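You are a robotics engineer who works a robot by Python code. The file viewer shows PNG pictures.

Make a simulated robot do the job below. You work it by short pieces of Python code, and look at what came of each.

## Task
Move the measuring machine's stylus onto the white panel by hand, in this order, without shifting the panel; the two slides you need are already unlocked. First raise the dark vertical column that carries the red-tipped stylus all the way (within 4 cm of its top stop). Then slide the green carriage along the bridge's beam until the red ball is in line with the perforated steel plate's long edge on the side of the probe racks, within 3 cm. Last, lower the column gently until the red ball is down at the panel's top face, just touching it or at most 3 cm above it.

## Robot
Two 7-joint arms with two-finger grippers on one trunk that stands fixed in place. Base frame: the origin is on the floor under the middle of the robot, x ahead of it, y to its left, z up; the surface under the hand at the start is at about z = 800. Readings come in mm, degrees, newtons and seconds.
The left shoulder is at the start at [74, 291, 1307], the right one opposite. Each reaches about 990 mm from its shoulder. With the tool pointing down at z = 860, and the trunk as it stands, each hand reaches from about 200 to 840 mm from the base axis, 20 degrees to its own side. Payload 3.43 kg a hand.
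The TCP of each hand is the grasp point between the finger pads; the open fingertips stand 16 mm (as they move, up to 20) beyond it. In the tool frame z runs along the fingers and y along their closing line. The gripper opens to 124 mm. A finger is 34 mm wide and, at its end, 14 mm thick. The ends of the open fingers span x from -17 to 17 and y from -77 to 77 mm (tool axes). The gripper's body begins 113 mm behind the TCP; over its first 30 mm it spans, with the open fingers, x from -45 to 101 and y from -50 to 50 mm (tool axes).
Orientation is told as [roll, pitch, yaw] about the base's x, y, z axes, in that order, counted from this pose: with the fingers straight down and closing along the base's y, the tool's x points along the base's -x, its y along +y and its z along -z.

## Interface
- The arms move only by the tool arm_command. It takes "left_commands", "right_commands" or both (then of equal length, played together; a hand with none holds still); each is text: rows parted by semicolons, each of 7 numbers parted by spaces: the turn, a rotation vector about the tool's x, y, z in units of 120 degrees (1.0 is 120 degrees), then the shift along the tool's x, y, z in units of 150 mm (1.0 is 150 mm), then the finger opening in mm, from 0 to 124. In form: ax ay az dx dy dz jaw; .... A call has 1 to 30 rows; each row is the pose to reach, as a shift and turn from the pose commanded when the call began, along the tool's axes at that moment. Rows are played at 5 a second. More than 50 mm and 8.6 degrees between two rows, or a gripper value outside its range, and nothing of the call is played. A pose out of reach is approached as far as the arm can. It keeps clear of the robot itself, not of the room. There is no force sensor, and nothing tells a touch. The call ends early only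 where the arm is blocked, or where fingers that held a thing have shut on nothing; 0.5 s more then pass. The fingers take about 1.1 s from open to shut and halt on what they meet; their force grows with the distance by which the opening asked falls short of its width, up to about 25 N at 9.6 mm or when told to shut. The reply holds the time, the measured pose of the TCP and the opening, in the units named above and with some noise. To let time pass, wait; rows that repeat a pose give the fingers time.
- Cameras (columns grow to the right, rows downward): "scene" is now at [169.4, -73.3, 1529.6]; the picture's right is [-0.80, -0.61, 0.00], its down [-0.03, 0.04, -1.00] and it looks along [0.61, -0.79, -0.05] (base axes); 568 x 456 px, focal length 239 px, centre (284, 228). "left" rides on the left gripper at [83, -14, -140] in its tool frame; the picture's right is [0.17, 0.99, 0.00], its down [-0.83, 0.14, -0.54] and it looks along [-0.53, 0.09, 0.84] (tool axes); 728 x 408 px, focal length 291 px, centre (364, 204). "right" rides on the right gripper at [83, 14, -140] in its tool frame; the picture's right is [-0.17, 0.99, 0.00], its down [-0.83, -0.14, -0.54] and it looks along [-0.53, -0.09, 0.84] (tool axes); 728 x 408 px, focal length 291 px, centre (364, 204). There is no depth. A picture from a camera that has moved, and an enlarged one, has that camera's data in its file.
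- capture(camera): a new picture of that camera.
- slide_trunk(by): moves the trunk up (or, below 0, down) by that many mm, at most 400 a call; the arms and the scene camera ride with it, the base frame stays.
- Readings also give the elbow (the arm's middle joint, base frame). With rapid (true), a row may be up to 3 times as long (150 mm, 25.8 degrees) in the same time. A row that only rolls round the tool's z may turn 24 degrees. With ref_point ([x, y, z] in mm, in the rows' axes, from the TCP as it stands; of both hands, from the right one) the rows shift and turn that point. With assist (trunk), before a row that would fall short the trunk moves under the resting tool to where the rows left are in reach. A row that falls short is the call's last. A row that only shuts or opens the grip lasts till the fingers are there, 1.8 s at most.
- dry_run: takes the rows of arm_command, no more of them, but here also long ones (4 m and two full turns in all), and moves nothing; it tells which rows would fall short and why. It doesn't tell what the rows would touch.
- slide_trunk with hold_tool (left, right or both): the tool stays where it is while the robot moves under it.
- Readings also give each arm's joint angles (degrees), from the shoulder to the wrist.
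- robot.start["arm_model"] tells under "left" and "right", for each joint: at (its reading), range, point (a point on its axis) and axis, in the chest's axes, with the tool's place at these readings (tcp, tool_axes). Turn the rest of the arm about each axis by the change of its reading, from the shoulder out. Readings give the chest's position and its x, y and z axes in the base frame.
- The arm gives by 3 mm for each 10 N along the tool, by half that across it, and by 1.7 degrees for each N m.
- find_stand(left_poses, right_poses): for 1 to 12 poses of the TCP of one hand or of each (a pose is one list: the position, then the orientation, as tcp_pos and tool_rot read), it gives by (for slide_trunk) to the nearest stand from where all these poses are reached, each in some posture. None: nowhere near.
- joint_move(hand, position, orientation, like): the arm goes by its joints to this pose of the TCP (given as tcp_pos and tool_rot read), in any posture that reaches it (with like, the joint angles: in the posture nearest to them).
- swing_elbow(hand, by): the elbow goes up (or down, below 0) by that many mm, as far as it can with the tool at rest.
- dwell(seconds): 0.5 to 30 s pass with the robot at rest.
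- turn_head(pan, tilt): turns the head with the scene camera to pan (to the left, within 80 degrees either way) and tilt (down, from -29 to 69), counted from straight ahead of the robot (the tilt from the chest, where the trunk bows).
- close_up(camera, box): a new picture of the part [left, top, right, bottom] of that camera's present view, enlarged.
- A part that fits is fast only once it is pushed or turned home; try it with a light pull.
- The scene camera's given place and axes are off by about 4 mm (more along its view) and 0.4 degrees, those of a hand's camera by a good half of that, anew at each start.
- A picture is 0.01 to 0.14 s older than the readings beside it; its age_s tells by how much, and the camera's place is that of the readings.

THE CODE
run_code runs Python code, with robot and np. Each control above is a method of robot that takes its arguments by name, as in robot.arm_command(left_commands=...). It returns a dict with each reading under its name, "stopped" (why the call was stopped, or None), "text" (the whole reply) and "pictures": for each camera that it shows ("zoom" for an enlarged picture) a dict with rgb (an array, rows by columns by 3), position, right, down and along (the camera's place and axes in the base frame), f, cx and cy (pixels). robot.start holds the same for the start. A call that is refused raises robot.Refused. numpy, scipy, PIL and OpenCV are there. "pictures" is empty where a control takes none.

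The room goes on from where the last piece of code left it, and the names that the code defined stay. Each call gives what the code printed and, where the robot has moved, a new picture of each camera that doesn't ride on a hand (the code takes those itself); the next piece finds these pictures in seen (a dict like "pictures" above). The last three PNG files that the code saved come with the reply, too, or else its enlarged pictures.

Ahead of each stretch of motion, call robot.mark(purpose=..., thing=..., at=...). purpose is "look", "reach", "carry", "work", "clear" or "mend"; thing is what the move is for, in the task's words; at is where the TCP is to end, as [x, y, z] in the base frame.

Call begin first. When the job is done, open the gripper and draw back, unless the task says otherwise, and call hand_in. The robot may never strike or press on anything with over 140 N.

Request:
begin()

```text
The code runs in /workdir/runs/start0.
t: 0.0
left_tcp_pos: [594.5, 291.9, 1273.9]
left_tool_rot: [0.1, -0.1, -0.1]
left_finger_gap: 124.0
left_joint angles: [165.6, 21.7, -129.5, 80.1, -83.6, 46.6, 134.7]
left_elbow: [328.3, 409.8, 1570.0]
right_tcp_pos: [440.2, -290.7, 1322.2]
right_tool_rot: [0.0, 0.1, 0.1]
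right_finger_gap: 124.1
right_joint angles: [5.1, 146.7, 54.4, 110.5, -82.1, 53.2, 152.6]
right_elbow: [216.3, -483.1, 1613.1]
trunk travel left (down, up): [-463.0, 128.0]
chest position: [57.4, -1.0, 1316.3]
chest axes: [[0.895, 0.0, -0.4461], [0.0, 1.0, 0.0], [0.4461, 0.0, 0.895]]
head pan, tilt: [-52.7, 2.7]
at 0 s; pictures: scene
```

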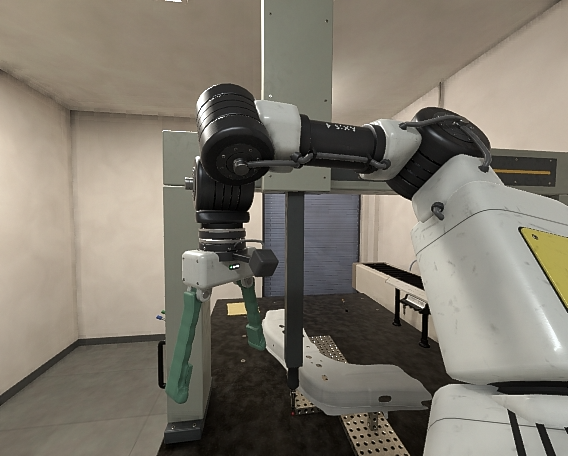

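```python
from PIL import Image
print(robot.start.keys())
print(robot.start['arm_model'])
def save(p,name,scale=1):
    im=Image.fromarray(np.asarray(p['rgb']).astype('uint8'))
    if scale!=1: im=im.resize((int(im.width*scale),int(im.height*scale)),Image.LANCZOS)
    im.save(name)
def cam(p): return {k:(np.round(v,4) if k!='rgb' else v.shape) for k,v in p.items()}
P={}
for c in ['scene','left','right']:
    r=robot.capture(camera=c)
    P[c]=r['pictures'][c]
    print(cam(P[c]))
    save(P[c],c+'0.png',2)
```

```text
dict_keys(['stopped', 'text', 't', 'left_tcp_pos', 'left_tool_rot', 'left_finger_gap', 'left_joint angles', 'left_elbow', 'right_tcp_pos', 'right_tool_rot', 'right_finger_gap', 'right_joint angles', 'right_elbow', 'trunk travel left (down, up)', 'chest position', 'chest axes', 'head pan, tilt', 'pictures', 'arm_model'])
{'left': {'at': [165.63, 21.74, -129.47, 80.05, -83.65, 46.57, 134.7], 'range': [[-66.0, 170.0], [-23.0, 147.0], [-147.0, 147.0], [2.0, 144.0], [-84.0, 84.0], [-115.0, 115.0], [-172.0, 172.0]], 'point': [[20.0, 216.1, 0.0], [20.0, 291.0, 0.0], [46.6, 333.7, 103.9], [130.8, 410.5, 350.1], [331.2, 249.6, 452.9], [392.5, 291.0, 421.8], [417.1, 291.0, 372.6]], 'axis': [[0.0, -1.0, 0.0], [-0.9687, 0.0, 0.2482], [-0.2305, -0.3704, -0.8998], [0.6893, 0.5905, -0.4197], [-0.1084, -0.4887, -0.8657], [-0.6356, 0.7036, -0.3176], [-0.4467, 0.0003, 0.8947]], 'slides': [False, False, False, False, False, False, False], 'tcp': [502.0, 290.9, 202.6], 'tool_axes': [[-0.8947, 0.0003, -0.4467], [0.0004, 1.0, -0.0001], [0.4467, -0.0003, -0.8947]]}, 'right': {'at': [5.13, 146.68, 54.41, 110.55, -82.12, 53.16, 152.61], 'range': [[-66.0, 170.0], [-23.0, 147.0], [-147.0, 147.0], [2.0, 144.0], [-84.0, 84.0], [-115.0, 115.0], [-172.0, 172.0]], 'point': [[20.0, -216.0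, 0.0], [20.0, -291.0, 0.0], [11.4, -354.4, 96.1], [8.6, -480.5, 336.2], [158.6, -261.5, 414.5], [231.1, -291.0, 396.8], [255.6, -291.0, 347.6]], 'axis': [[0.0, -1.0, 0.0], [-0.996, 0.0, -0.0894], [-0.0747, -0.5494, 0.8322], [-0.8385, 0.4863, 0.2458], [0.1195, -0.2759, 0.9537], [0.4116, 0.8879, 0.2053], [0.446, 0.0001, -0.895]], 'slides': [False, False, False, False, False, False, False], 'tcp': [340.4, -291.0, 177.5], 'tool_axes': [[-0.895, -0.0001, -0.446], [-0.0001, 1.0, 0.0001], [0.446, 0.0001, -0.895]]}}
{'position': array([ 169.4,  -73.3, 1529.6]), 'right': array([-0.795 , -0.6066,  0.    ]), 'down': array([-0.0285,  0.0374, -0.9989]), 'along': array([ 0.6059, -0.7941, -0.047 ]), 'f': np.float64(238.6), 'cx': np.float64(284.0), 'cy': np.float64(228.0), 'age_s': np.float64(0.115), 'rgb': (456, 568, 3)}
{'position': array([ 513.3,  275.6, 1414.2]), 'right': array([-0.164 ,  0.9864,  0.    ]), 'down': array([0.8309, 0.1381, 0.5391]), 'along': array([ 0.5318,  0.0884, -0.8423]), 'f': np.float64(291.2), 'cx': np.float64(364.0), 'cy': np.float64(204.0), 'age_s': np.float64(0.115), 'rgb': (408, 728, 3)}
{'position': array([ 355.9, -275.9, 1461.9]), 'right': array([ 1.668e-01,  9.860e-01, -7.000e-04]), 'down': array([ 0.83  , -0.1401,  0.5398]), 'along': array([ 0.5322, -0.0907, -0.8417]), 'f': np.float64(291.2), 'cx': np.float64(364.0), 'cy': np.float64(204.0), 'age_s': np.float64(0.103), 'rgb': (408, 728, 3)}
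at 0 s; pictures: scene0.png, left0.png, right0.png
```

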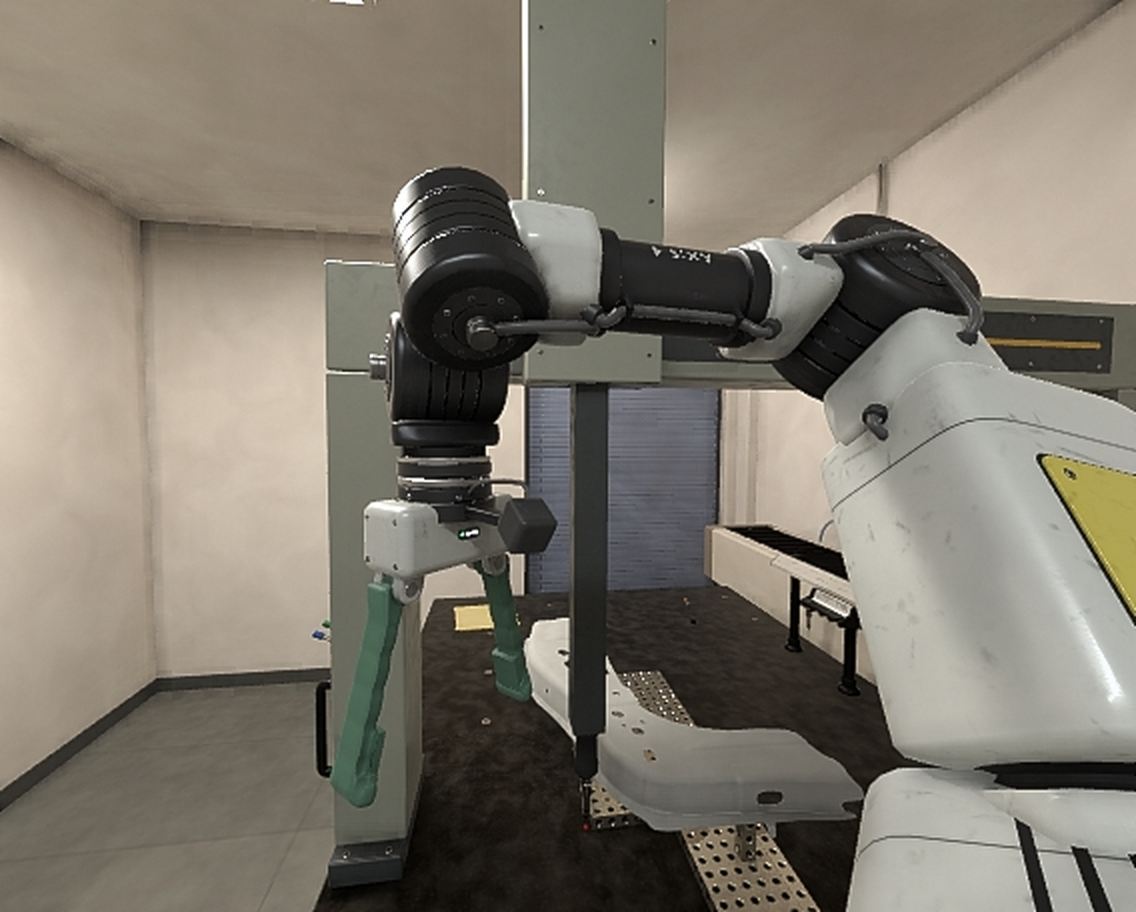

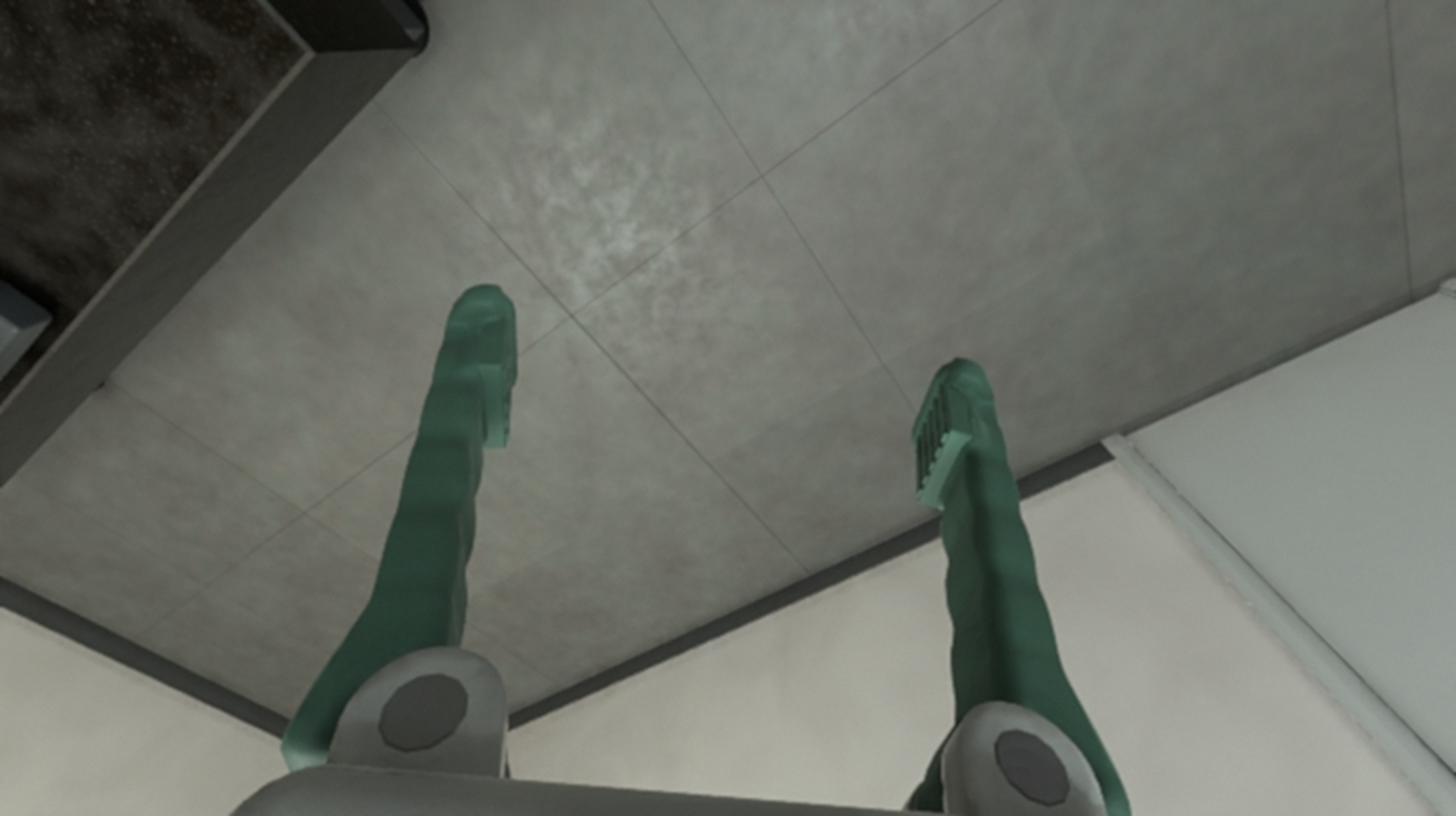

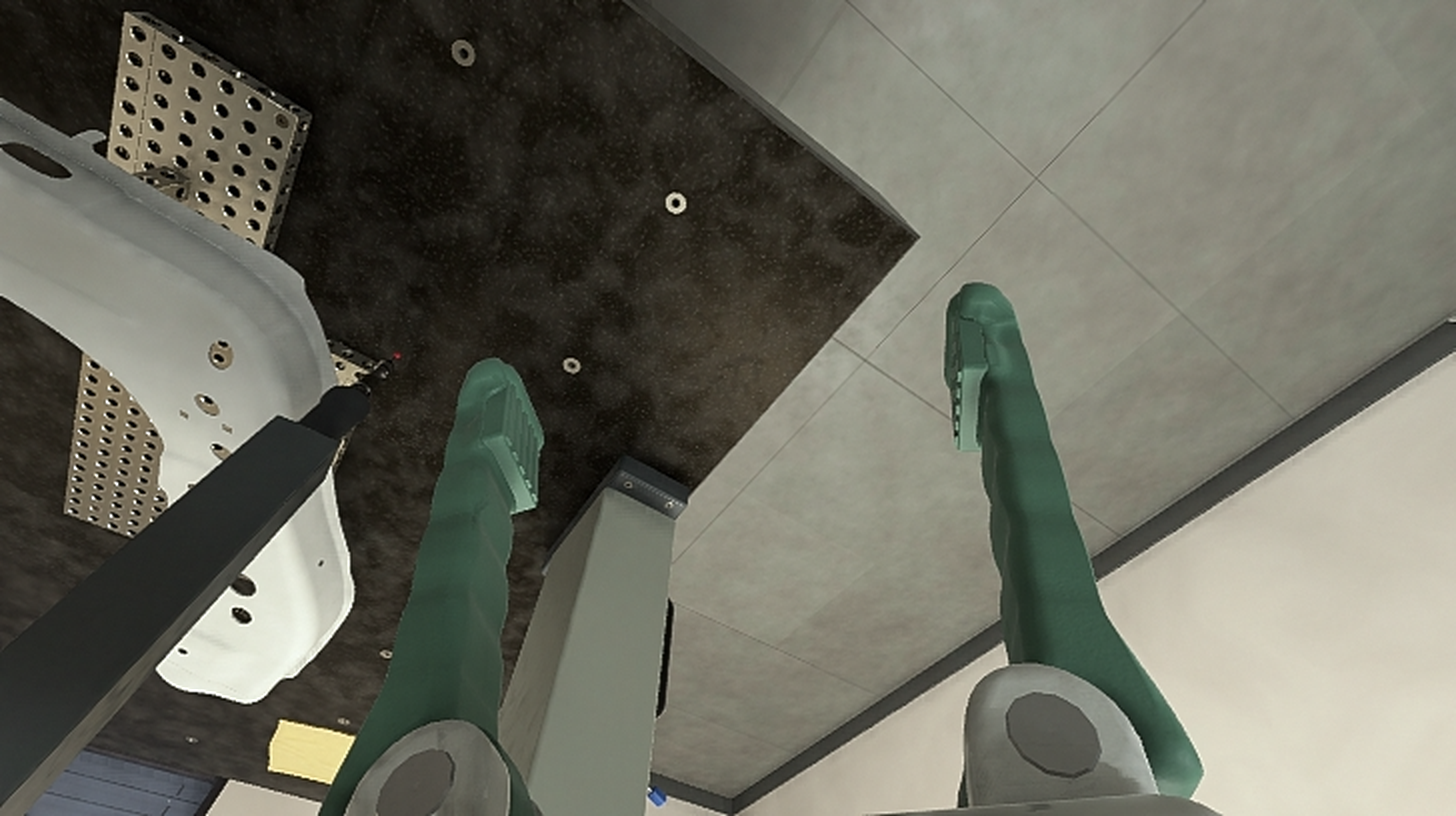

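```python
def zoom(c,box,name):
    r=robot.close_up(camera=c,box=box)
    p=r['pictures']['zoom']
    save(p,name)
    print(name,cam(p))
    return p
Z1=zoom('scene',[240,330,380,442],'z1.png')
Z2=zoom('right',[130,130,250,230],'z2.png')
Z3=zoom('scene',[200,270,430,456],'z3.png')
```

```text
z1.png {'position': array([ 169.4,  -73.3, 1529.6]), 'right': array([-0.795 , -0.6066,  0.    ]), 'down': array([-0.0285,  0.0374, -0.9989]), 'along': array([ 0.6059, -0.7941, -0.047 ]), 'f': np.float64(968.1), 'cx': np.float64(178.5), 'cy': np.float64(-413.0), 'age_s': np.float64(0.115), 'rgb': (456, 568, 3)}
z2.png {'position': array([ 355.9, -275.9, 1461.9]), 'right': array([ 1.668e-01,  9.860e-01, -7.000e-04]), 'down': array([ 0.83  , -0.1401,  0.5398]), 'along': array([ 0.5322, -0.0907, -0.8417]), 'f': np.float64(1188.2), 'cx': np.float64(1073.9), 'cy': np.float64(301.9), 'age_s': np.float64(0.103), 'rgb': (408, 728, 3)}
z3.png {'position': array([ 169.4,  -73.3, 1529.6]), 'right': array([-0.795 , -0.6066,  0.    ]), 'down': array([-0.0285,  0.0374, -0.9989]), 'along': array([ 0.6059, -0.7941, -0.047 ]), 'f': np.float64(585.0), 'cx': np.float64(208.0), 'cy': np.float64(-103.0), 'age_s': np.float64(0.115), 'rgb': (456, 568, 3)}
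at 0 s; pictures: z1.png, z2.png, z3.png
```

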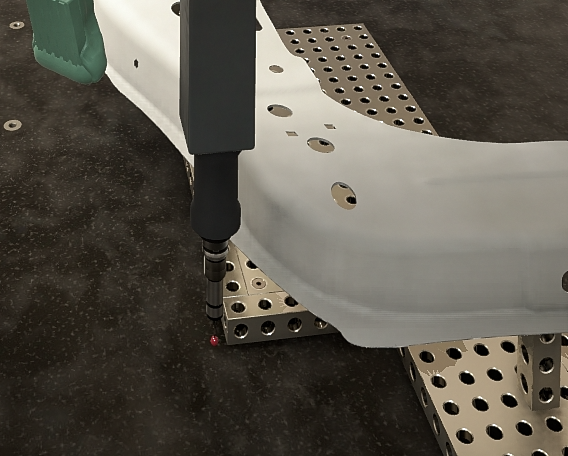

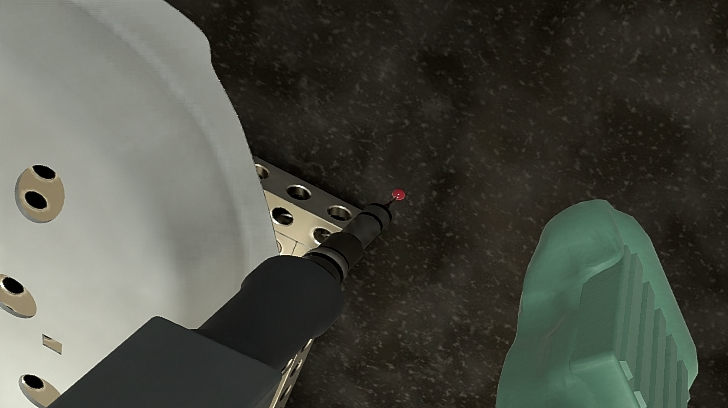

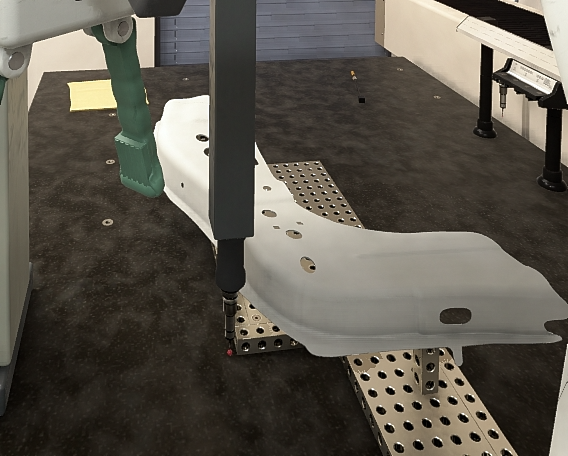

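```python
def ray(p,u,v):
    d=np.array(p['along'])+np.array(p['right'])*(u-p['cx'])/p['f']+np.array(p['down'])*(v-p['cy'])/p['f']
    return np.array(p['position'],float),d/np.linalg.norm(d)
def tri(*rs):
    A=np.zeros((3,3));b=np.zeros(3)
    for o,d in rs:
        M=np.eye(3)-np.outer(d,d);A+=M;b+=M@o
    x=np.linalg.solve(A,b)
    return np.round(x,1),[round(float(np.linalg.norm(np.cross(x-o,d))),1) for o,d in rs]
def onz(p,u,v,z):
    o,d=ray(p,u,v);return np.round(o+d*(z-o[2])/d[2],1)
def proj(p,X):
    d=np.array(X,float)-p['position'];z=d@p['along']
    return np.array([p['cx']+p['f']*(d@p['right'])/z,p['cy']+p['f']*(d@p['down'])/z])
print('ball',tri(ray(Z1,214.5,341),ray(Z2,398.5,194.5)))
print('hole',tri(ray(Z1,344,195.5),ray(Z2,40,194)))
print('plate far right corner',tri(ray(Z1,364,24),ray(P['right'],32.5,256.5)))
Z4=zoom('right',[20,150,140,280],'z4.png')
Z5=zoom('right',[40,0,180,130],'z5.png')
Z6=zoom('scene',[330,390,410,456],'z6.png')
```

```text
ball (array([ 581.6, -666. ,  912.9]), [4.1, 4.1])
hole (array([ 512.6, -741. , 1016.7]), [2.4, 2.4])
plate far right corner (array([  726.9, -1206.4,   900.7]), [2.3, 2.3])
z4.png {'position': array([ 355.9, -275.9, 1461.9]), 'right': array([ 1.668e-01,  9.860e-01, -7.000e-04]), 'down': array([ 0.83  , -0.1401,  0.5398]), 'along': array([ 0.5322, -0.0907, -0.8417]), 'f': np.float64(914.0), 'cx': np.float64(1142.4), 'cy': np.float64(169.5), 'age_s': np.float64(0.103), 'rgb': (408, 728, 3)}
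z5.png {'position': array([ 355.9, -275.9, 1461.9]), 'right': array([ 1.668e-01,  9.860e-01, -7.000e-04]), 'down': array([ 0.83  , -0.1401,  0.5398]), 'along': array([ 0.5322, -0.0907, -0.8417]), 'f': np.float64(914.0), 'cx': np.float64(1142.4), 'cy': np.float64(640.2), 'age_s': np.float64(0.103), 'rgb': (408, 728, 3)}
z6.png {'position': array([ 169.4,  -73.3, 1529.6]), 'right': array([-0.795 , -0.6066,  0.    ]), 'down': array([-0.0285,  0.0374, -0.9989]), 'along': array([ 0.6059, -0.7941, -0.047 ]), 'f': np.float64(1648.6), 'cx': np.float64(-310.2), 'cy': np.float64(-1119.3), 'age_s': np.float64(0.115), 'rgb': (456, 568, 3)}
at 0 s; pictures: z4.png, z5.png, z6.png
```

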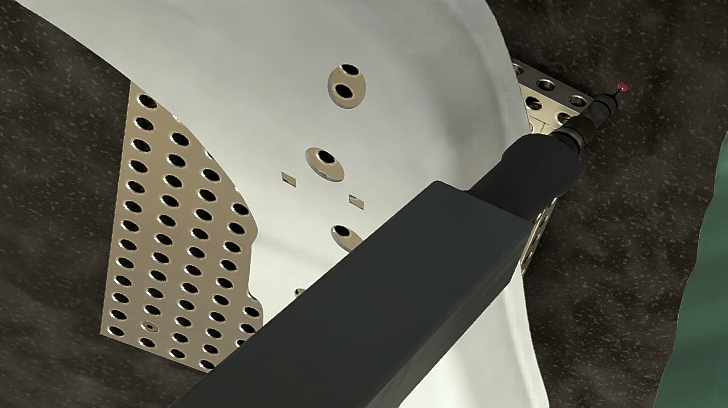

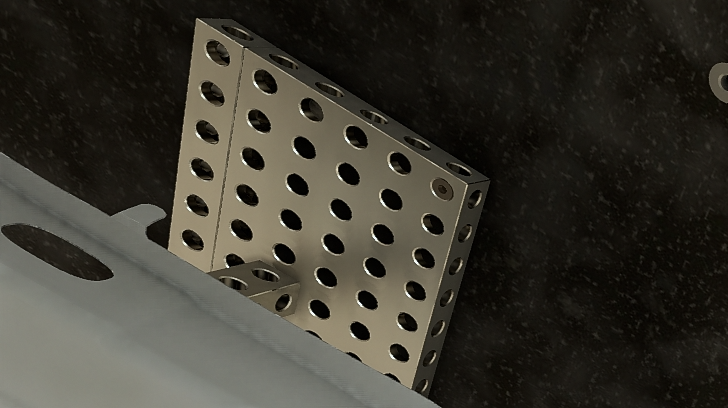

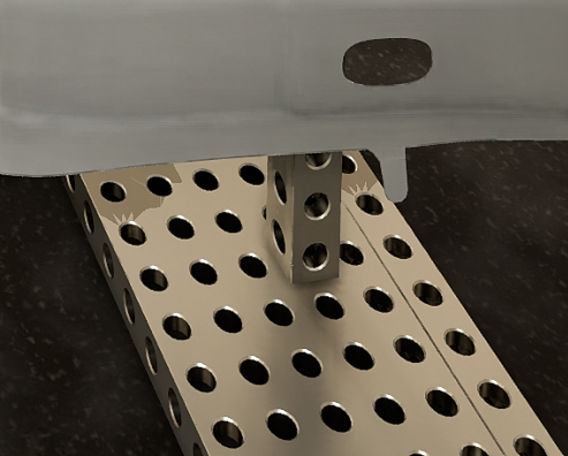

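```python
R=P['right'];S=P['scene'];L=P['left']
c=onz(R,459.5,118,800);a=onz(R,311,0,800);b=onz(R,345,248,800)
print(c,a,b,np.degrees(np.arctan2(*(a-c)[[1,0]])),np.degrees(np.arctan2(*(b-c)[[1,0]])))
print('left cam corner',onz(L,155,26,800),onz(L,0,203,800))
for z in (825,):
    p1=onz(Z5,196,18,z);p2=onz(Z5,468,184,z);p3=onz(Z4,101,333,z);p4=onz(Z4,131,82,z)
    print(p1,p2,p3,p4,np.linalg.norm(p1-p2),np.linalg.norm(p1-p3),np.degrees(np.arctan2(*(p3-p1)[[1,0]])),np.degrees(np.arctan2(*(p2-p1)[[1,0]])))
    print(onz(Z1,364,24,z),onz(Z6,568,440,z),onz(Z6,360,150,z))
print('bolt',onz(R,286,183,800),onz(Z1,12,125,800),tri(ray(R,286,183),ray(Z1,12,125)))
Z7=zoom('scene',[240,150,360,246],'z7.png')
Z8=zoom('scene',[140,340,284,456],'z8.png')
Z9=zoom('right',[240,160,400,300],'z9.png')
```

```text
[581.8 -94.8 800. ] [ 312.7 -369.2  800. ] [ 919.1 -429.3  800. ] -134.4412916167021 -44.761197895668936
left cam corner [587.5 -93.4 800. ] [1047.3 -557.5  800. ]
[ 247.6 -811.5  825. ] [ 352.9 -705.   825. ] [  775.7 -1336.2   825. ] [  547.2 -1109.6   825. ] 149.7676199984496 744.4459013252743 -44.81496488117133 45.32461850681143
[  793.1 -1337.7   825. ] [ 279.8 -841.9  825. ] [ 394.5 -947.   825. ]
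bolt [ 677.4 -535.   800. ] [1050.1 -883.9  800. ] (array([ 440.7, -333.9, 1299.6]), [8.1, 8.1])
z7.png {'position': array([ 169.4,  -73.3, 1529.6]), 'right': array([-0.795 , -0.6066,  0.    ]), 'down': array([-0.0285,  0.0374, -0.9989]), 'along': array([ 0.6059, -0.7941, -0.047 ]), 'f': np.float64(1129.4), 'cx': np.float64(208.3), 'cy': np.float64(370.0), 'age_s': np.float64(0.115), 'rgb': (456, 568, 3)}
z8.png {'position': array([ 169.4,  -73.3, 1529.6]), 'right': array([-0.795 , -0.6066,  0.    ]), 'down': array([-0.0285,  0.0374, -0.9989]), 'along': array([ 0.6059, -0.7941, -0.047 ]), 'f': np.float64(938.0), 'cx': np.float64(567.0), 'cy': np.float64(-440.3), 'age_s': np.float64(0.115), 'rgb': (456, 568, 3)}
z9.png {'position': array([ 355.9, -275.9, 1461.9]), 'right': array([ 1.668e-01,  9.860e-01, -7.000e-04]), 'down': array([ 0.83  , -0.1401,  0.5398]), 'along': array([ 0.5322, -0.0907, -0.8417]), 'f': np.float64(848.7), 'cx': np.float64(492.2), 'cy': np.float64(128.2), 'age_s': np.float64(0.103), 'rgb': (408, 728, 3)}
at 0 s; pictures: z7.png, z8.png, z9.png
```

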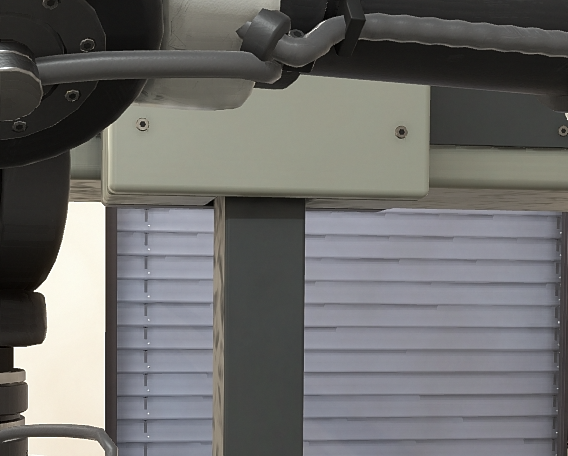

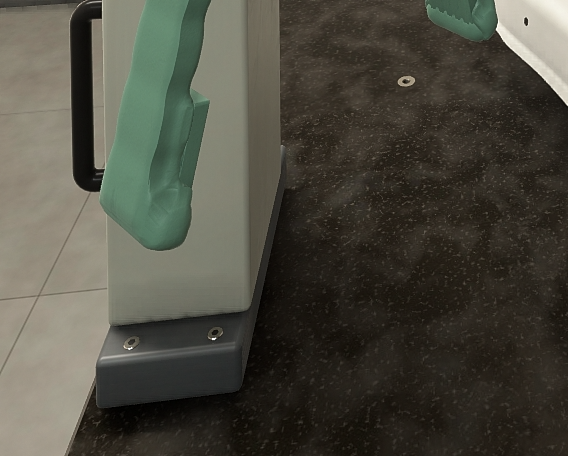

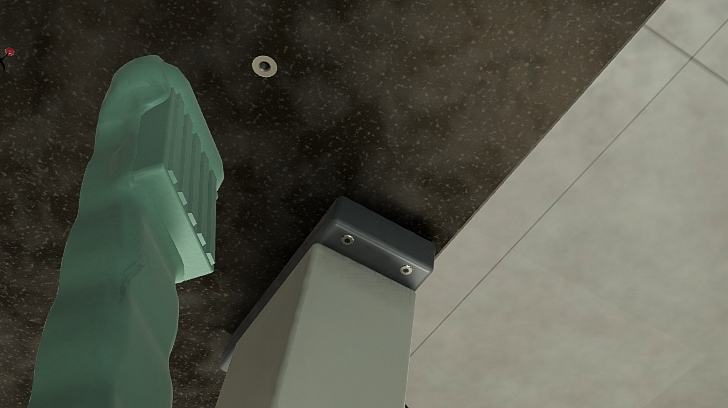

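```python
from scipy.optimize import least_squares
from scipy.spatial.transform import Rotation as Rot
U=np.array([1,-1,0])/2**.5;V=np.array([-1,-1,0])/2**.5;W=np.array([0,0,1.])
def uvw(X): X=np.array(X,float);return np.round([X@U,X@V,X[2]],1)
def xyz(u,v,z): return u*U+v*V+z*W
def corr(p,c):
    M=np.array([p['right'],p['down'],p['along']],float).T
    M2=M@Rot.from_rotvec(np.radians(c[:3])).as_matrix()
    q=dict(p);q['position']=np.array(p['position'])+M@c[3:6];q['right'],q['down'],q['along']=M2.T
    return q
OBS={
'ball':([('s',Z1,214.5,341),('r',Z2,398.5,194.5),('r',Z4,623,87.5)],None),
'holeA':([('s',Z1,344,195.5),('r',Z2,40,194),('r',Z4,347,86)],None),
'holeB':([('s',Z1,320,145),('r',Z4,325,164)],None),
'sq1':([('s',Z1,291,133),('r',Z4,356,202)],None),
'sq2':([('s',Z1,330,126),('r',Z4,289,179)],None),
'pfar':([('s',Z1,364,24),('r',Z4,101,333)],825),
'scr1':([('s',Z8,131,343),('r',Z9,406,270)],None),
'scr2':([('s',Z8,215,333),('r',Z9,347,240)],None),
'h51':([('s',Z6,427,293),('r',Z5,197,205)],825),
'h53':([('s',Z6,329,306),('r',Z5,284,253)],825),
'h56':([('s',Z6,176,326),('r',Z5,407,322)],825),
'h31':([('s',Z6,494,394),('r',Z5,207,132)],825),
'h36':([('s',Z6,228,432),('r',Z5,423,258)],825),
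'slot':([('s',Z6,387,62),('r',Z5,57,252)],None),
'colFR':([('s',Z1,254,149),('r',Z4,436,181)],None),
'colFL':([('s',Z1,194,154),('r',Z4,530,221)],None),
'tcorner':([('l',L,155,26),('r',R,459.5,118)],800),
}
def bundle(OBS,show=True):
    names=list(OBS);ci={'s':0,'r':6,'l':12}
    x0=np.concatenate([np.zeros(19)]+[tri(*[ray(p,u,v) for _,p,u,v in OBS[n][0]])[0] for n in names])
    sig=np.array([.3,.3,.3,3,3,5]+[.2,.2,.2,2,2,3]*2+[5])
    def res(x):
        r=list(x[:19]/sig)
        for i,n in enumerate(names):
            X=x[19+3*i:22+3*i]
            for c,p,u,v in OBS[n][0]:
                q=corr(p,x[ci[c]:ci[c]+6]);r+=list((proj(q,X)-[u,v])/max(1,p['f']/900))
            if OBS[n][1] is not None: r.append((X[2]-OBS[n][1]-x[18])/0.5)
        return np.array(r)
    s=least_squares(res,x0,loss='soft_l1',f_scale=2,x_scale='jac')
    x=s.x
    C={c:x[i:i+6] for c,i in ci.items()};pts={n:x[19+3*i:22+3*i] for i,n in enumerate(names)}
    if show:
        print('cost',s.cost,{c:np.round(v,2) for c,v in C.items()},x[18])
        for n in names: print(n,np.round(pts[n],1),uvw(pts[n]),[np.round(proj(corr(p,C[c]),pts[n])-[u,v],1).tolist() for c,p,u,v in OBS[n][0]])
    return C,pts
C,pts=bundle(OBS)
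```

```text
cost 4.419778709492272 {'s': array([-0.1 ,  0.31, -0.31,  0.01,  1.79,  1.43]), 'r': array([-0.18,  0.12, -0.04,  0.04,  0.99, -1.54]), 'l': array([ 0.06,  0.02,  0.05,  0.28, -0.54, -0.3 ])} -0.766237185291043
ball [ 594.5 -690.5  884.9] [908.6  67.9 884.9] [[-0.0, 0.0], [0.1, 0.4], [-0.1, -0.3]]
holeA [ 524.5 -774.9  988.5] [918.8 177.1 988.5] [[-0.3, 0.2], [-0.2, -0.3], [-0.0, 0.2]]
holeB [ 569.4 -817.4  992.5] [980.6 175.4 992.5] [[0.6, -0.3], [0.3, 0.0]]
sq1 [ 597.5 -814.8  994. ] [998.6 153.6 994. ] [[0.5, -0.3], [0.3, 0.0]]
sq2 [ 575.2 -845.5  993.4] [1004.6  191.1  993.4] [[-0.1, 0.1], [-0.1, -0.0]]
pfar [  781.5 -1339.9   824.2] [1500.1  394.9  824.2] [[0.1, -0.0], [0.0, 0.0]]
scr1 [ 900.5 -451.8  842.6] [ 956.2 -317.3  842.6] [[0.3, 0.2], [0.2, 0.3]]
scr2 [ 852.8 -498.3  844. ] [ 955.4 -250.6  844. ] [[0.3, 0.1], [0.2, 0.2]]
h51 [ 338.3 -882.7  824.2] [863.4 385.  824.2] [[0.2, 0.1], [-0.0, 0.1]]
h53 [ 373.2 -847.3  824.3] [863.  335.2 824.3] [[0.0, 0.5], [-0.1, 0.2]]
h56 [ 426.6 -794.   824.2] [863.1 259.8 824.2] [[0.3, 0.1], [0.0, 0.1]]
h31 [ 302.8 -847.5  824.2] [813.4 385.2 824.2] [[-0.9, 0.3], [-0.2, -0.1]]
h36 [ 390.8 -759.3  824.2] [813.2 260.6 824.2] [[-0.5, -0.4], [0.0, -0.3]]
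slot [ 349.7 -844.3  956.6] [844.3 349.7 956.6] [[0.6, -0.6], [0.2, -0.0]]
colFR [ 560.  -692.5 1056.5] [ 885.6   93.7 1056.5] [[0.1, -0.1], [0.1, 0.0]]
colFL [ 590.2 -653.4 1060.4] [ 879.4   44.6 1060.4] [[-1.2, 0.3], [-0.6, -0.2]]
tcorner [585.6 -93.  799.2] [ 479.8 -348.3  799.2] [[0.1, -0.2], [-0.1, 0.3]]
at 0 s; pictures: none, as the robot has not moved
```

```python
def onplane(p,u,v,n,d0):
    o,d=ray(p,u,v);return o+d*(d0-o@n)/(d@n)
q=corr(Z7,C['s'])
print('col top',uvw(onplane(q,225,197,U,883)),uvw(onplane(q,305,199,U,883)))
for u0 in (840,860,875): print('carriage',uvw(onplane(q,110,192,U,u0)),uvw(onplane(q,430,197,U,u0)))
am=robot.start['arm_model']['right']
CH=np.array(robot.start['chest position']);CA=np.array(robot.start['chest axes']).T
def fk(qj,am=am,CH=CH,CA=CA,full=False):
    Rm=np.eye(3);t=np.zeros(3);ps=[]
    for i in range(7):
        a=np.array(am['axis'][i]);a/=np.linalg.norm(a);p=np.array(am['point'][i])
        ps.append(CH+CA@(Rm@p+t))
        Ri=Rot.from_rotvec(a*np.radians(qj[i]-am['at'][i])).as_matrix()
        t=Rm@(p-Ri@p)+t;Rm=Rm@Ri
    pos=CH+CA@(Rm@np.array(am['tcp'])+t);T=CA@Rm@np.array(am['tool_axes']).T
    return (pos,T,np.array(ps)) if full else (pos,T)
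q0=np.array(robot.start['right_joint angles'])
print(np.round(fk(q0,full=True)[2]),np.round(fk(q0)[0]),np.round(fk(q0)[1],2))
R0=np.diag([-1.,1,-1])
def rpy2R(r): return Rot.from_euler('xyz',r,degrees=True).as_matrix()@R0
def R2rpy(T): return Rot.from_matrix(T@R0.T).as_euler('xyz',degrees=True)
lo,hi=np.array(am['range']).T
def ik(pos,T,qi,w=0.002):
    def res(q):
        p,M=fk(q);return np.concatenate([p-pos,300*Rot.from_matrix(M@T.T).as_rotvec(),w*(q-qi)])
    s=least_squares(res,np.clip(qi,lo+.01,hi-.01),bounds=(lo,hi))
    return s.x,np.linalg.norm(s.fun[:6])
Tup=np.array([W,np.cross(U,W),U]).T
Tdn=np.array([-W,np.cross(U,-W),U]).T
rng=np.random.default_rng(0)
for nm,T in (('camera up',Tup),('camera down',Tdn)):
    print(nm,R2rpy(T))
    for k in range(14):
        q,e=ik(xyz(908,68,1090),T,rng.uniform(lo,hi))
        if e<1: print(np.round(q),np.round(fk(q,full=True)[2][3]))
```

```text
col top [ 883.    41.7 1602.2] [ 883.    93.4 1602. ]
carriage [ 840.   -33.1 1599.2] [ 840.   161.4 1600.2]
carriage [ 860.   -32.  1601.4] [ 860.   168.3 1602.4]
carriage [ 875.   -31.2 1603. ] [ 875.   173.4 1604. ]
[[  75. -217. 1307.]
 [  75. -292. 1307.]
 [ 111. -355. 1397.]
 [ 215. -481. 1613.]
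 [ 385. -262. 1617.]
 [ 442. -292. 1568.]
 [ 441. -292. 1513.]] [ 441. -292. 1323.] [[-1.  0. -0.]
 [-0.  1.  0.]
 [ 0.  0. -1.]]
solution.py:74: UserWarning: Gimbal lock detected. Setting third angle to zero since it is not possible to uniquely determine all angles.
camera up [-135.   90.    0.]
[  26.   30.    5.  111.   43.  -36. -172.] [ 102. -488.  976.]
[  26.   30.    5.  111.   43.  -36. -172.] [ 102. -488.  976.]
[ 34.   6.  28. 112.  20. -31. 172.] [ 152. -350.  933.]
[  26.   30.    5.  111.   43.  -36. -172.] [ 102. -488.  976.]
[  26.   30.    5.  111.   43.  -36. -172.] [ 102. -488.  976.]
[  26.   30.    5.  111.   43.  -36. -172.] [ 102. -488.  976.]
[ 134.   58. -147.  107.  -81.  -93.   34.] [ 293. -608. 1346.]
[-35. 136. -13. 111.  46. -90. -53.] [ 329. -564. 1412.]
[  25.   32.    4.  111.   44.  -37. -171.] [ 101. -496.  981.]
[-30. 129.   2. 112. -17. -89. -10.] [ 298. -589. 1414.]
[-48. 122.  35. 106. -84. -94.  36.] [ 292. -610. 1341.]
camera down [-45. -90.   0.]
[ 134.   58. -147.  107.  -81.  -93. -146.] [ 293. -608. 1346.]
[ 28.  19.  16. 111.  32. -33.   0.] [ 119. -423.  947.]
[ 63.  71. -77. 106.  84. -59.  36.] [ 173. -646. 1188.]
[ 33.   8.  26. 112.  22. -31.  -7.] [ 146. -361.  934.]
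[ 85. -22.  98. 111. -37. -34. -46.] [ 386. -175. 1110.]
[ 39.  -1.  36. 112.  11. -30. -14.] [ 181. -304.  936.]
[ 29.  16.  18. 112.  30. -33.  -1.] [ 124. -409.  943.]
[ 46.  -9.  47. 112.   1. -29. -21.] [ 225. -252.  954.]
at 0 s; pictures: none, as the robot has not moved
```

```python
import warnings;warnings.filterwarnings('ignore')
from scipy.spatial.transform import Slerp
def rows(p0,T0,poses):
    out=[]
    for p,T,j in poses:
        rv=Rot.from_matrix(T0.T@T).as_rotvec(degrees=True)/120
        d=T0.T@(np.array(p)-p0)/150
        out.append(' '.join('%.5f'%x for x in list(rv)+list(d))+' %.1f'%j)
    return '; '.join(out)
p0=np.array(robot.start['right_tcp_pos']);T0=rpy2R(robot.start['right_tool_rot'])
for nm,T in (('up',Tup),('down',Tdn)):
    ps=[(xyz(800,68,1090),T,124),(xyz(908,68,1090),T,124),(xyz(908,68,1340),T,124),(xyz(908,68,1580),T,124),(xyz(908,397,1580),T,124),(xyz(908,397,1200),T,124),(xyz(780,397,1200),T,124)]
    r=robot.dry_run(right_commands=rows(p0,T0,ps))
    print(nm,r)
```

```text
up {'stopped': None, 'text': 'right hand would fall short: row 1, 2, 3, 4, 5, 6 (row 1: joint 2, 5 at its end (1 is at the shoulder); short by 396.0 mm and 146.0 degrees; another posture of the arm reaches the last pose; with assist the robot looks for a place from which the rows are in reach)', 'right hand would fall short': 'row 1, 2, 3, 4, 5, 6 (row 1: joint 2, 5 at its end (1 is at the shoulder); short by 396.0 mm and 146.0 degrees; another posture of the arm reaches the last pose; with assist the robot looks for a place from which the rows are in reach)', 'pictures': {}}
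down {'stopped': None, 'text': 'right hand would fall short: row 1, 2, 3, 4 (row 1: joint 5, 7 at its end (1 is at the shoulder); short by 303.0 mm and 74.0 degrees; another posture of the arm reaches the last pose; with assist the robot looks for a place from which the rows are in reach)', 'right hand would fall short': 'row 1, 2, 3, 4 (row 1: joint 5, 7 at its end (1 is at the shoulder); short by 303.0 mm and 74.0 degrees; another posture of the arm reaches the last pose; with assist the robot looks for a place from which the rows are in reach)', 'pictures': {}}
at 0 s; pictures: scene
```

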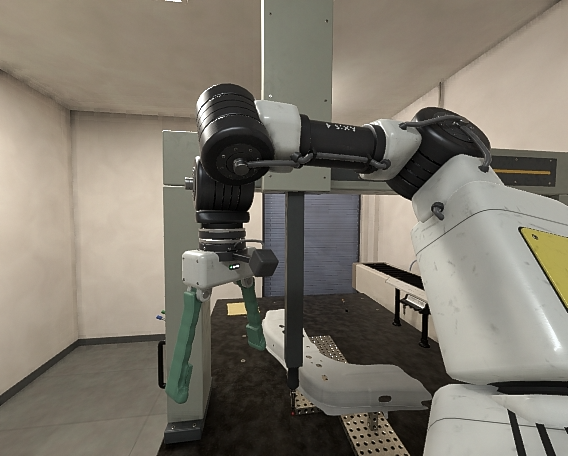

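```python
def pitchT(T,deg): # tip down by deg
    return Rot.from_rotvec(np.cross(W,U)*np.radians(deg)).as_matrix()@T
def sols(pos,T,n=40):
    out=[]
    for k in range(n):
        q,e=ik(pos,T,rng.uniform(lo,hi),w=0.01)
        if e<1 and all(np.abs(q-o).max()>18 for o in out): out.append(q)
    return sorted(out,key=lambda q:fk(q,full=True)[2][3][2])
import time;t=time.time()
keys=[(800,68,1090),(908,68,1090),(908,68,1560),(908,397,1560),(908,397,1210)]
for nm,T in (('up',Tup),('down',Tdn)):
    for k in keys:
        print(nm,k)
        for q in sols(xyz(*k),T,20): print('   ',np.round(q).astype(int),np.round(fk(q,full=True)[2][3]).astype(int),int(np.minimum(q-lo,hi-q).min()))
print(time.time()-t)
```

```text
up (800, 68, 1090)
    [ 34 -20  43 129   2 -30 159] [ 147 -182  944] 3
    [ 17  25  -1 128  59 -35 172] [  48 -454  958] 0
    [102 -23 134 127 -75 -37 142] [ 422 -163 1198] 0
    [  62   74  -56  127  -77 -112   -5] [ 165 -655 1212] 2
    [  89   77  -89  128  -65 -111   -7] [ 180 -660 1253] 4
    [ 114   76 -119  128  -56 -110   -9] [ 196 -658 1286] 5
    [ -66  104   61  128  -55 -110   -9] [ 196 -658 1287] 0
    [ -49  108   39  129  -45 -109  -11] [ 213 -652 1318] 6
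    [ -33  120   10  129  -21 -107  -16] [ 262 -622 1381] 7
    [ 134   14  147  128   67 -111  -36] [ 436 -401 1390] 0
up (908, 68, 1090)
    [ 34   6  27 112  20 -31 172] [ 152 -350  933] 0
    [ 52 -14  55 112  -6 -29 155] [ 253 -226  971] 9
    [ 70 -22  79 112 -24 -31 143] [ 332 -180 1042] 1
    [  26   49  -14  109   59  -44 -160] [ 104 -577 1048] 11
    [  38   64  -40  108   74  -52 -151] [ 135 -629 1128] 10
    [ 95 -20 112 111 -46 -37 127] [ 417 -187 1162] 2
    [  63   71  -77  106   84  -59 -144] [ 173 -646 1188] 0
    [ 132   58 -145  106  -84  -94   36] [ 292 -610 1340] 0
    [-41 124  25 108 -68 -92  26] [ 295 -604 1365] 15
up (908, 68, 1560)
    [  91   49   -3  109   10  -91 -168] [ 317 -582 1226] 3
    [  94   44   10  107  -40  -91 -134] [ 341 -561 1230] 23
    [ 94  52 -14 107  39 -91 172] [ 311 -591 1244] 0
    [  98   41   13  105  -61  -93 -119] [ 355 -550 1246] 22
    [ 103   37   16  102  -84  -95 -104] [ 375 -532 1268] 0
    [ 28 135  13 106 -58 -39 -21] [  98 -561 1584] 12
    [170 -20 105 108  22 -26  34] [ 303 -188 1601] 0
up (908, 397, 1560)
    [-29  80 127  92 -68 -37 -95] [  29 -675 1298] 15
    [111  44  39  96  33 -93 112] [ 341 -572 1305] 22
    [112  41  50  98 -10 -92 144] [ 352 -561 1307] 22
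    [132 104 -41  93 -63 -33 -92] [   1 -671 1312] 20
    [113  47  31  93  62 -94  90] [ 325 -586 1319] 21
    [ 121   43   58   92  -69  -94 -172] [ 336 -574 1345] 0
    [ 78 135 -41  97 -23 -13 -61] [-111 -578 1488] 11
    [ 62 147 -52  98  -3 -10 -46] [ -87 -523 1571] 0
    [170  20  67  91  71 -40  10] [ 274 -452 1597] 0
up (908, 397, 1210)
    [  41   29   87  106  -58  -39 -152] [ 156 -505  996] 20
    [ -11   40   70  109  -16  -25 -123] [ -84 -562 1083] 34
    [ -51   51   69  109   14  -25 -103] [-136 -610 1247] 15
    [126  29 112 109 -20 -91  82] [ 396 -502 1351] 24
    [-51 147 -60 107 -54 -92 105] [ 379 -525 1360] 0
    [  82  121 -101  108   41  -31  -84] [ -71 -637 1401] 25
    [  2 125 -78 103  79 -53 -58] [ 163 -624 1484] 5
    [ 22 123 -82 105  69 -45 -64] [  92 -633 1487] 15
down (800, 68, 1090)
    [ 25  -8  29 129  19 -31 -17] [  97 -251  924] 14
    [ 37 -23  48 129  -3 -30 -22] [ 165 -164  955] 0
    [ 18  36 -11 127  72 -37  -6] [  58 -511  990] 12
    [102 -23 134 127 -75 -37 -38] [ 422 -163 1198] 0
    [ 104   77 -107  128  -59 -110  172] [ 189 -659 1273] 0
down (908, 68, 1090)
    [ 29  18  16 111  32 -33   0] [ 119 -422  947] 32
    [ 25  37  -1 110  49 -39  12] [  99 -524 1000] 33
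    [ 68 -21  77 112 -23 -31 -37] [ 328 -182 1037] 1
    [ 30  57 -26 109  67 -48  25] [ 117 -608 1089] 17
    [ 45  67 -52 107  77 -54  32] [ 148 -637 1150] 6
    [ 63  71 -77 106  84 -59  36] [ 173 -646 1188] 0
    [ -48  122   35  106  -84  -94 -144] [ 292 -610 1340] 0
    [ -34  126   12  111  -43  -90 -172] [ 295 -597 1395] 0
    [-39 139 -16 108  68 -92 112] [ 347 -552 1395] 8
down (908, 68, 1560)
    [ 92  51  -8 108  26 -91   1] [ 313 -587 1234] 23
    [109  57 -39 102  84 -96 -39] [ 304 -603 1302] 0
    [ 130  -14   51  106   59  -39 -121] [ 439 -224 1418] 9
    [ 149  -21   78  107   41  -31 -133] [ 383 -181 1512] 1
    [ 29 147   0 107 -46 -33 167] [  92 -502 1631] 0
down (908, 397, 1560)
    [ 62  79  58  89 -81 -50  74] [ 117 -675 1278] 3
    [ 39  81  74  90 -77 -46  77] [  90 -677 1281] 6
    [ 13  82  95  91 -74 -43  80] [  67 -677 1285] 10
    [-20  81 121  91 -70 -38  83] [  38 -676 1294] 14
    [151 100 -53  92 -68 -37  85] [  27 -675 1299] 16
    [110  42  44  98  15 -92 -55] [ 347 -566 1302] 22
    [117  41  56  95 -48 -93  -8] [ 346 -566 1328] 21
    [ -63  139 -124   95  -49  -93   -8] [ 346 -566 1328] 3
    [ 116   51   24   88   84  -95 -108] [ 308 -599 1335] 0
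    [-66  70 146  94 -56 -27  94] [ -38 -660 1339] 0
    [125  44  58  88 -84 -95  20] [ 327 -580 1360] 0
    [ 70 141 -46  98 -14 -11 126] [-105 -552 1529] 5
down (908, 397, 1210)
    [-10  40  70 109 -17 -26  57] [ -79 -560 1077] 34
    [-37  48  68 109   4 -25  71] [-133 -596 1192] 28
    [ 117   29   96  107   50  -92 -146] [ 396 -507 1307] 23
    [ 111  125 -109  109   25  -27   85] [-122 -624 1316] 21
    [ 121   27  102  109   23  -91 -127] [ 402 -497 1328] 24
    [ 125   28  110  109  -11  -91 -104] [ 399 -499 1348] 24
    [128  30 116 108 -34 -91 -89] [ 390 -510 1356] 23
    [ 47 121 -89 106  57 -39 108] [  17 -639 1466] 26
    [ 21 123 -82 105  69 -46 116] [  97 -633 1487] 14
10.769901990890503
at 0 s; pictures: none, as the robot has not moved
```

```python
Tg=pitchT(Tup,12);print(np.round(Tg,3))
ZG=1084
qpre,e=ik(xyz(815,68,ZG+15),Tg,np.array([-30,125,10,120,-40,-85,0.]),w=0.02);print(np.round(qpre),e)
N=22
path=[]
for s in np.linspace(0,1,N+1)[1:]:
    p,T=fk(q0+(qpre-q0)*s);path.append((p,T,124));print(uvw(p),uvw(T[:,2]*100),uvw(T[:,0]*100))
job=[(xyz(908,68,ZG),Tg,124),(xyz(908,68,1340),Tg,124),(xyz(908,68,1570),Tg,124),(xyz(908,397,1570),Tg,124),(xyz(908,397,1190),Tg,124),(xyz(780,397,1210),Tg,124)]
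print(robot.dry_run(right_commands=rows(p0,T0,path+job))['text'])
```

```text
[[ 0.147 -0.707  0.692]
 [-0.147 -0.707 -0.692]
 [ 0.978  0.    -0.208]]
[-23. 101.  22. 131. -31. -90. -33.] 0.027972037102367505
[ 548.4 -111.  1306.4] [  5.7  -3.8 -99.8] [-58.7  80.7  -6.5]
[ 576.9 -116.3 1289.9] [ 11.4  -7.9 -99. ] [-45.3  88.3 -12.2]
[ 603.9 -121.4 1273.9] [ 16.9 -12.  -97.8] [-30.8  93.6 -16.8]
[ 629.4 -126.  1258.5] [ 22.3 -16.2 -96.1] [-15.9  96.7 -20. ]
[ 653.3 -130.1 1243.8] [ 27.6 -20.3 -94. ] [ -1.1  97.7 -21.4]
[ 675.6 -133.3 1229.9] [ 32.7 -24.2 -91.3] [ 13.2  96.9 -21. ]
[ 696.4 -135.5 1216.7] [ 37.8 -27.9 -88.3] [ 26.4  94.6 -18.6]
[ 715.7 -136.4 1204.3] [ 42.8 -31.3 -84.8] [ 38.3  91.3 -14.3]
[ 733.6 -135.8 1192.7] [ 47.7 -34.2 -81. ] [48.3 87.1 -8.3]
[ 749.9 -133.6 1181.9] [ 52.6 -36.5 -76.8] [56.4 82.6 -0.6]
[ 764.8 -129.4 1171.9] [ 57.5 -38.2 -72.3] [62.3 77.7  8.5]
[ 778.3 -123.2 1162.7] [ 62.3 -39.2 -67.6] [65.9 72.9 18.5]
[ 790.3 -114.8 1154.1] [ 67.1 -39.4 -62.8] [67.3 67.9 29.3]
[ 800.8 -104.  1146.2] [ 71.8 -38.8 -57.8] [66.4 63.  40.2]
[ 809.7  -90.7 1138.8] [ 76.3 -37.2 -52.8] [63.6 57.8 51.1]
[ 816.8  -75.  1131.9] [ 80.7 -34.7 -47.8] [58.9 52.3 61.5]
[ 822.2  -56.8 1125.5] [ 84.8 -31.2 -42.9] [53.  46.2 71.1]
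[ 825.5  -36.2 1119.4] [ 88.5 -26.7 -38.1] [46.1 39.2 79.6]
[ 826.7  -13.2 1113.7] [ 91.8 -21.3 -33.5] [38.9 31.1 86.7]
[ 825.4   12.  1108.4] [ 94.5 -15.  -29.1] [31.8 21.9 92.2]
[ 821.6   39.2 1103.5] [ 96.5  -7.9 -24.8] [25.6 11.5 96. ]
[ 815.   68. 1099.] [ 97.8  -0.  -20.8] [20.8 -0.  97.8]
every row is in reach
at 0 s; pictures: scene
```

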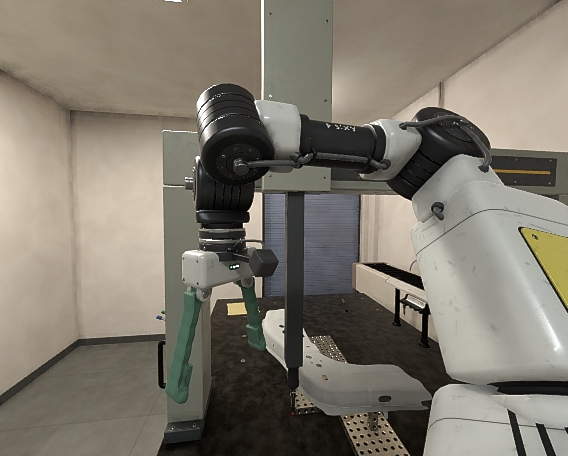

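```python
ppre=xyz(815,68,ZG+10)
def bez(ps,s):
    ps=[np.array(p,float) for p in ps]
    while len(ps)>1: ps=[a*(1-s)+b*s for a,b in zip(ps,ps[1:])]
    return ps[0]
def steps(p0,T0,poses):
    a=[(p0,T0)]+[(p,T) for p,T,_ in poses]
    return max(np.linalg.norm(x[0]-y[0]) for x,y in zip(a,a[1:])),max(np.degrees(Rot.from_matrix(x[1].T@y[1]).magnitude()) for x,y in zip(a,a[1:]))
cands={}
sl=Slerp([0,1],Rot.from_matrix([T0,Tg]))
for mode in ('fk','slerp'):
  for vm in (40,0,-50,-100):
    path=[]
    for s in np.linspace(0,1,23)[1:]:
        T=fk(q0+(qpre-q0)*s)[1] if mode=='fk' else sl(s).as_matrix()
        if s==1:T=Tg
        path.append((bez([p0,xyz(700,vm,1160),ppre],s),T,124))
    cands[mode,vm]=path
    mu=max((p+T@np.array([x,y,20]))@U for p,T,_ in path for x in(-17,17) for y in(-77,77))
    print(mode,vm,np.round(steps(p0,T0,path),1),round(mu),robot.dry_run(right_commands=rows(p0,T0,path+job))['text'])
```

```text
fk 40 [25.6  9.7] 838 right hand would fall short: row 11, 14, 20, 22, 27, 28 (row 11: joint 4 at its end (1 is at the shoulder); short by 7.0 mm and 3.0 degrees; another posture of the arm reaches the last pose; with assist the robot looks for a place from which the rows are in reach)
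fk 0 [24.   9.7] 838 right hand would fall short: row 20 (row 20: the arm can't take that pose from this posture; short by 12.0 mm and 7.0 degrees; another posture of the arm reaches the last pose; with assist the robot looks for a place from which the rows are in reach)
fk -50 [22.6  9.7] 838 right hand would fall short: row 19, 20, 21, 22 (row 19: the arm can't take that pose from this posture; short by 5.0 mm and 2.0 degrees; another posture of the arm reaches the last pose; with assist the robot looks for a place from which the rows are in reach)
fk -100 [22.   9.7] 838 every row is in reach
slerp 40 [25.6  6.6] 838 right hand would fall short: row 1, 2, 3, 4, 5, 6, 7, 8, 9, 10, 11, 12, 13, 14, 15, 16, 17, 18, 19, 20, 21, 22, 23, 24, 25, 26 (row 1: joint 2, 5 at its end (1 is at the shoulder); short by 7.0 mm and 3.0 degrees; another posture of the arm reaches the last pose; with assist the robot looks for a place from which the rows are in reach)
slerp 0 [24.   6.6] 838 right hand would fall short: row 1, 2, 3, 4, 5, 6, 7, 8, 9, 10, 11, 12, 13, 14, 15, 16, 17, 18, 19, 20, 21, 22, 23, 24, 25, 26 (row 1: joint 2, 5 at its end (1 is at the shoulder); short by 11.0 mm and 4.0 degrees; another posture of the arm reaches the last pose; with assist the robot looks for a place from which the rows are in reach)
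slerp -50 [22.6  6.6] 838 right hand would fall short: row 1, 2, 3, 4, 5, 6, 7, 8, 9, 10, 11, 12, 13, 14, 15, 16, 17, 18, 19, 20, 21, 22, 23, 24, 25, 26 (row 1: joint 2, 5 at its end (1 is at the shoulder); short by 10.0 mm and 4.0 degrees; another posture of the arm reaches the last pose; with assist the robot looks for a place from which the rows are in reach)
slerp -100 [22.   6.6] 838 right hand would fall short: row 1, 2, 3, 4, 5, 6, 7, 8, 9, 10, 11, 12, 13, 14, 15, 16, 17, 18, 19, 20, 21, 22, 23, 24, 25, 26, 27 (row 1: joint 2, 5 at its end (1 is at the shoulder); short by 14.0 mm and 5.0 degrees; another posture of the arm reaches the last pose; with assist the robot looks for a place from which the rows are in reach)
at 0 s; pictures: scene
```

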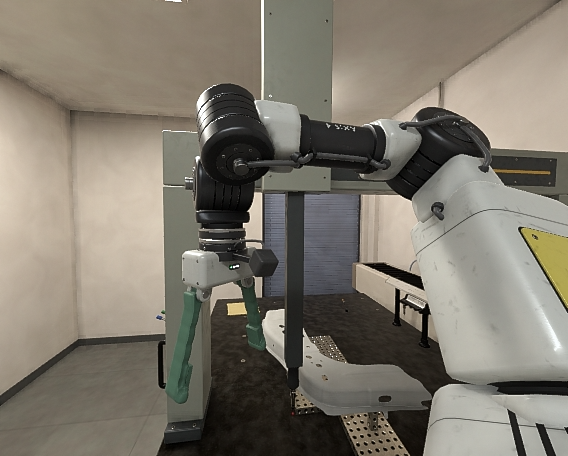

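```python
ss=np.linspace(0,1,201);Ts=[fk(q0+(qpre-q0)*s)[1] for s in ss]
cum=np.concatenate([[0],np.cumsum([np.degrees(Rot.from_matrix(a.T@b).magnitude()) for a,b in zip(Ts,Ts[1:])])])
path=[]
for c_ in np.linspace(0,cum[-1],23)[1:]:
    s=np.interp(c_,cum,ss)
    pf,T=fk(q0+(qpre-q0)*s)
    path.append((0.5*bez([p0,xyz(700,-100,1160),ppre],s)+0.5*(pf+s*(ppre-fk(qpre)[0])),T,124))
path[-1]=(ppre,Tg,124)
mu=max((p+T@np.array([x,y,20]))@U for p,T,_ in path for x in(-17,17) for y in(-77,77))
txt=robot.dry_run(right_commands=rows(p0,T0,path+job))['text']
print(steps(p0,T0,path),mu,txt)
def show(r):
    print(r['stopped'],'t',r['t'],'uvw',uvw(r['right_tcp_pos']),'roterr',np.round(Rot.from_matrix(Tg.T@rpy2R(r['right_tool_rot'])).as_rotvec(degrees=True),1),'gap',r['right_finger_gap'],r['right_joint angles'],r['right_elbow'],r['chest position'])
if txt.startswith('every') and mu<850:
    robot.mark(purpose='reach',thing='dark vertical column',at=ppre.tolist())
    r=robot.arm_command(right_commands=rows(p0,T0,path));print(r['text']);show(r)
    R1=robot.capture(camera='right')['pictures']['right'];save(R1,'r1.png',2)
```

```text
(np.float64(24.18359676414998), np.float64(8.21857670975758)) 840.2541400359333 every row is in reach
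t: 4.9
left_tcp_pos: [596.4, 292.5, 1273.4]
left_tool_rot: [0.1, -0.1, -0.1]
left_finger_gap: 124.0
left_joint angles: [165.6, 21.7, -129.4, 80.0, -83.7, 46.5, 134.7]
left_elbow: [328.3, 409.8, 1570.0]
right_tcp_pos: [528.5, -623.3, 1095.0]
right_tool_rot: [-0.4, 78.1, 134.5]
right_finger_gap: 124.1
right_joint angles: [-24.8, 101.6, 23.7, 130.7, -31.7, -90.3, -31.5]
right_elbow: [161.3, -666.1, 1340.8]
right joints allow a turn about the tool's z of: [220.0, -140.0]
trunk travel left (down, up): [-463.0, 128.0]
chest position: [56.9, -0.0, 1315.9]
chest axes: [[0.8945, -0.0002, -0.447], [0.0, 1.0, -0.0005], [0.447, 0.0004, 0.8945]]
head pan, tilt: [-52.7, 2.7]
None t 4.9 uvw [ 814.4   67.  1095. ] roterr [-0.1  0.1  0.1] gap 124.1 [-24.8, 101.6, 23.7, 130.7, -31.7, -90.3, -31.5] [161.3, -666.1, 1340.8] [56.9, -0.0, 1315.9]
at 5 s; pictures: scene, r1.png
```

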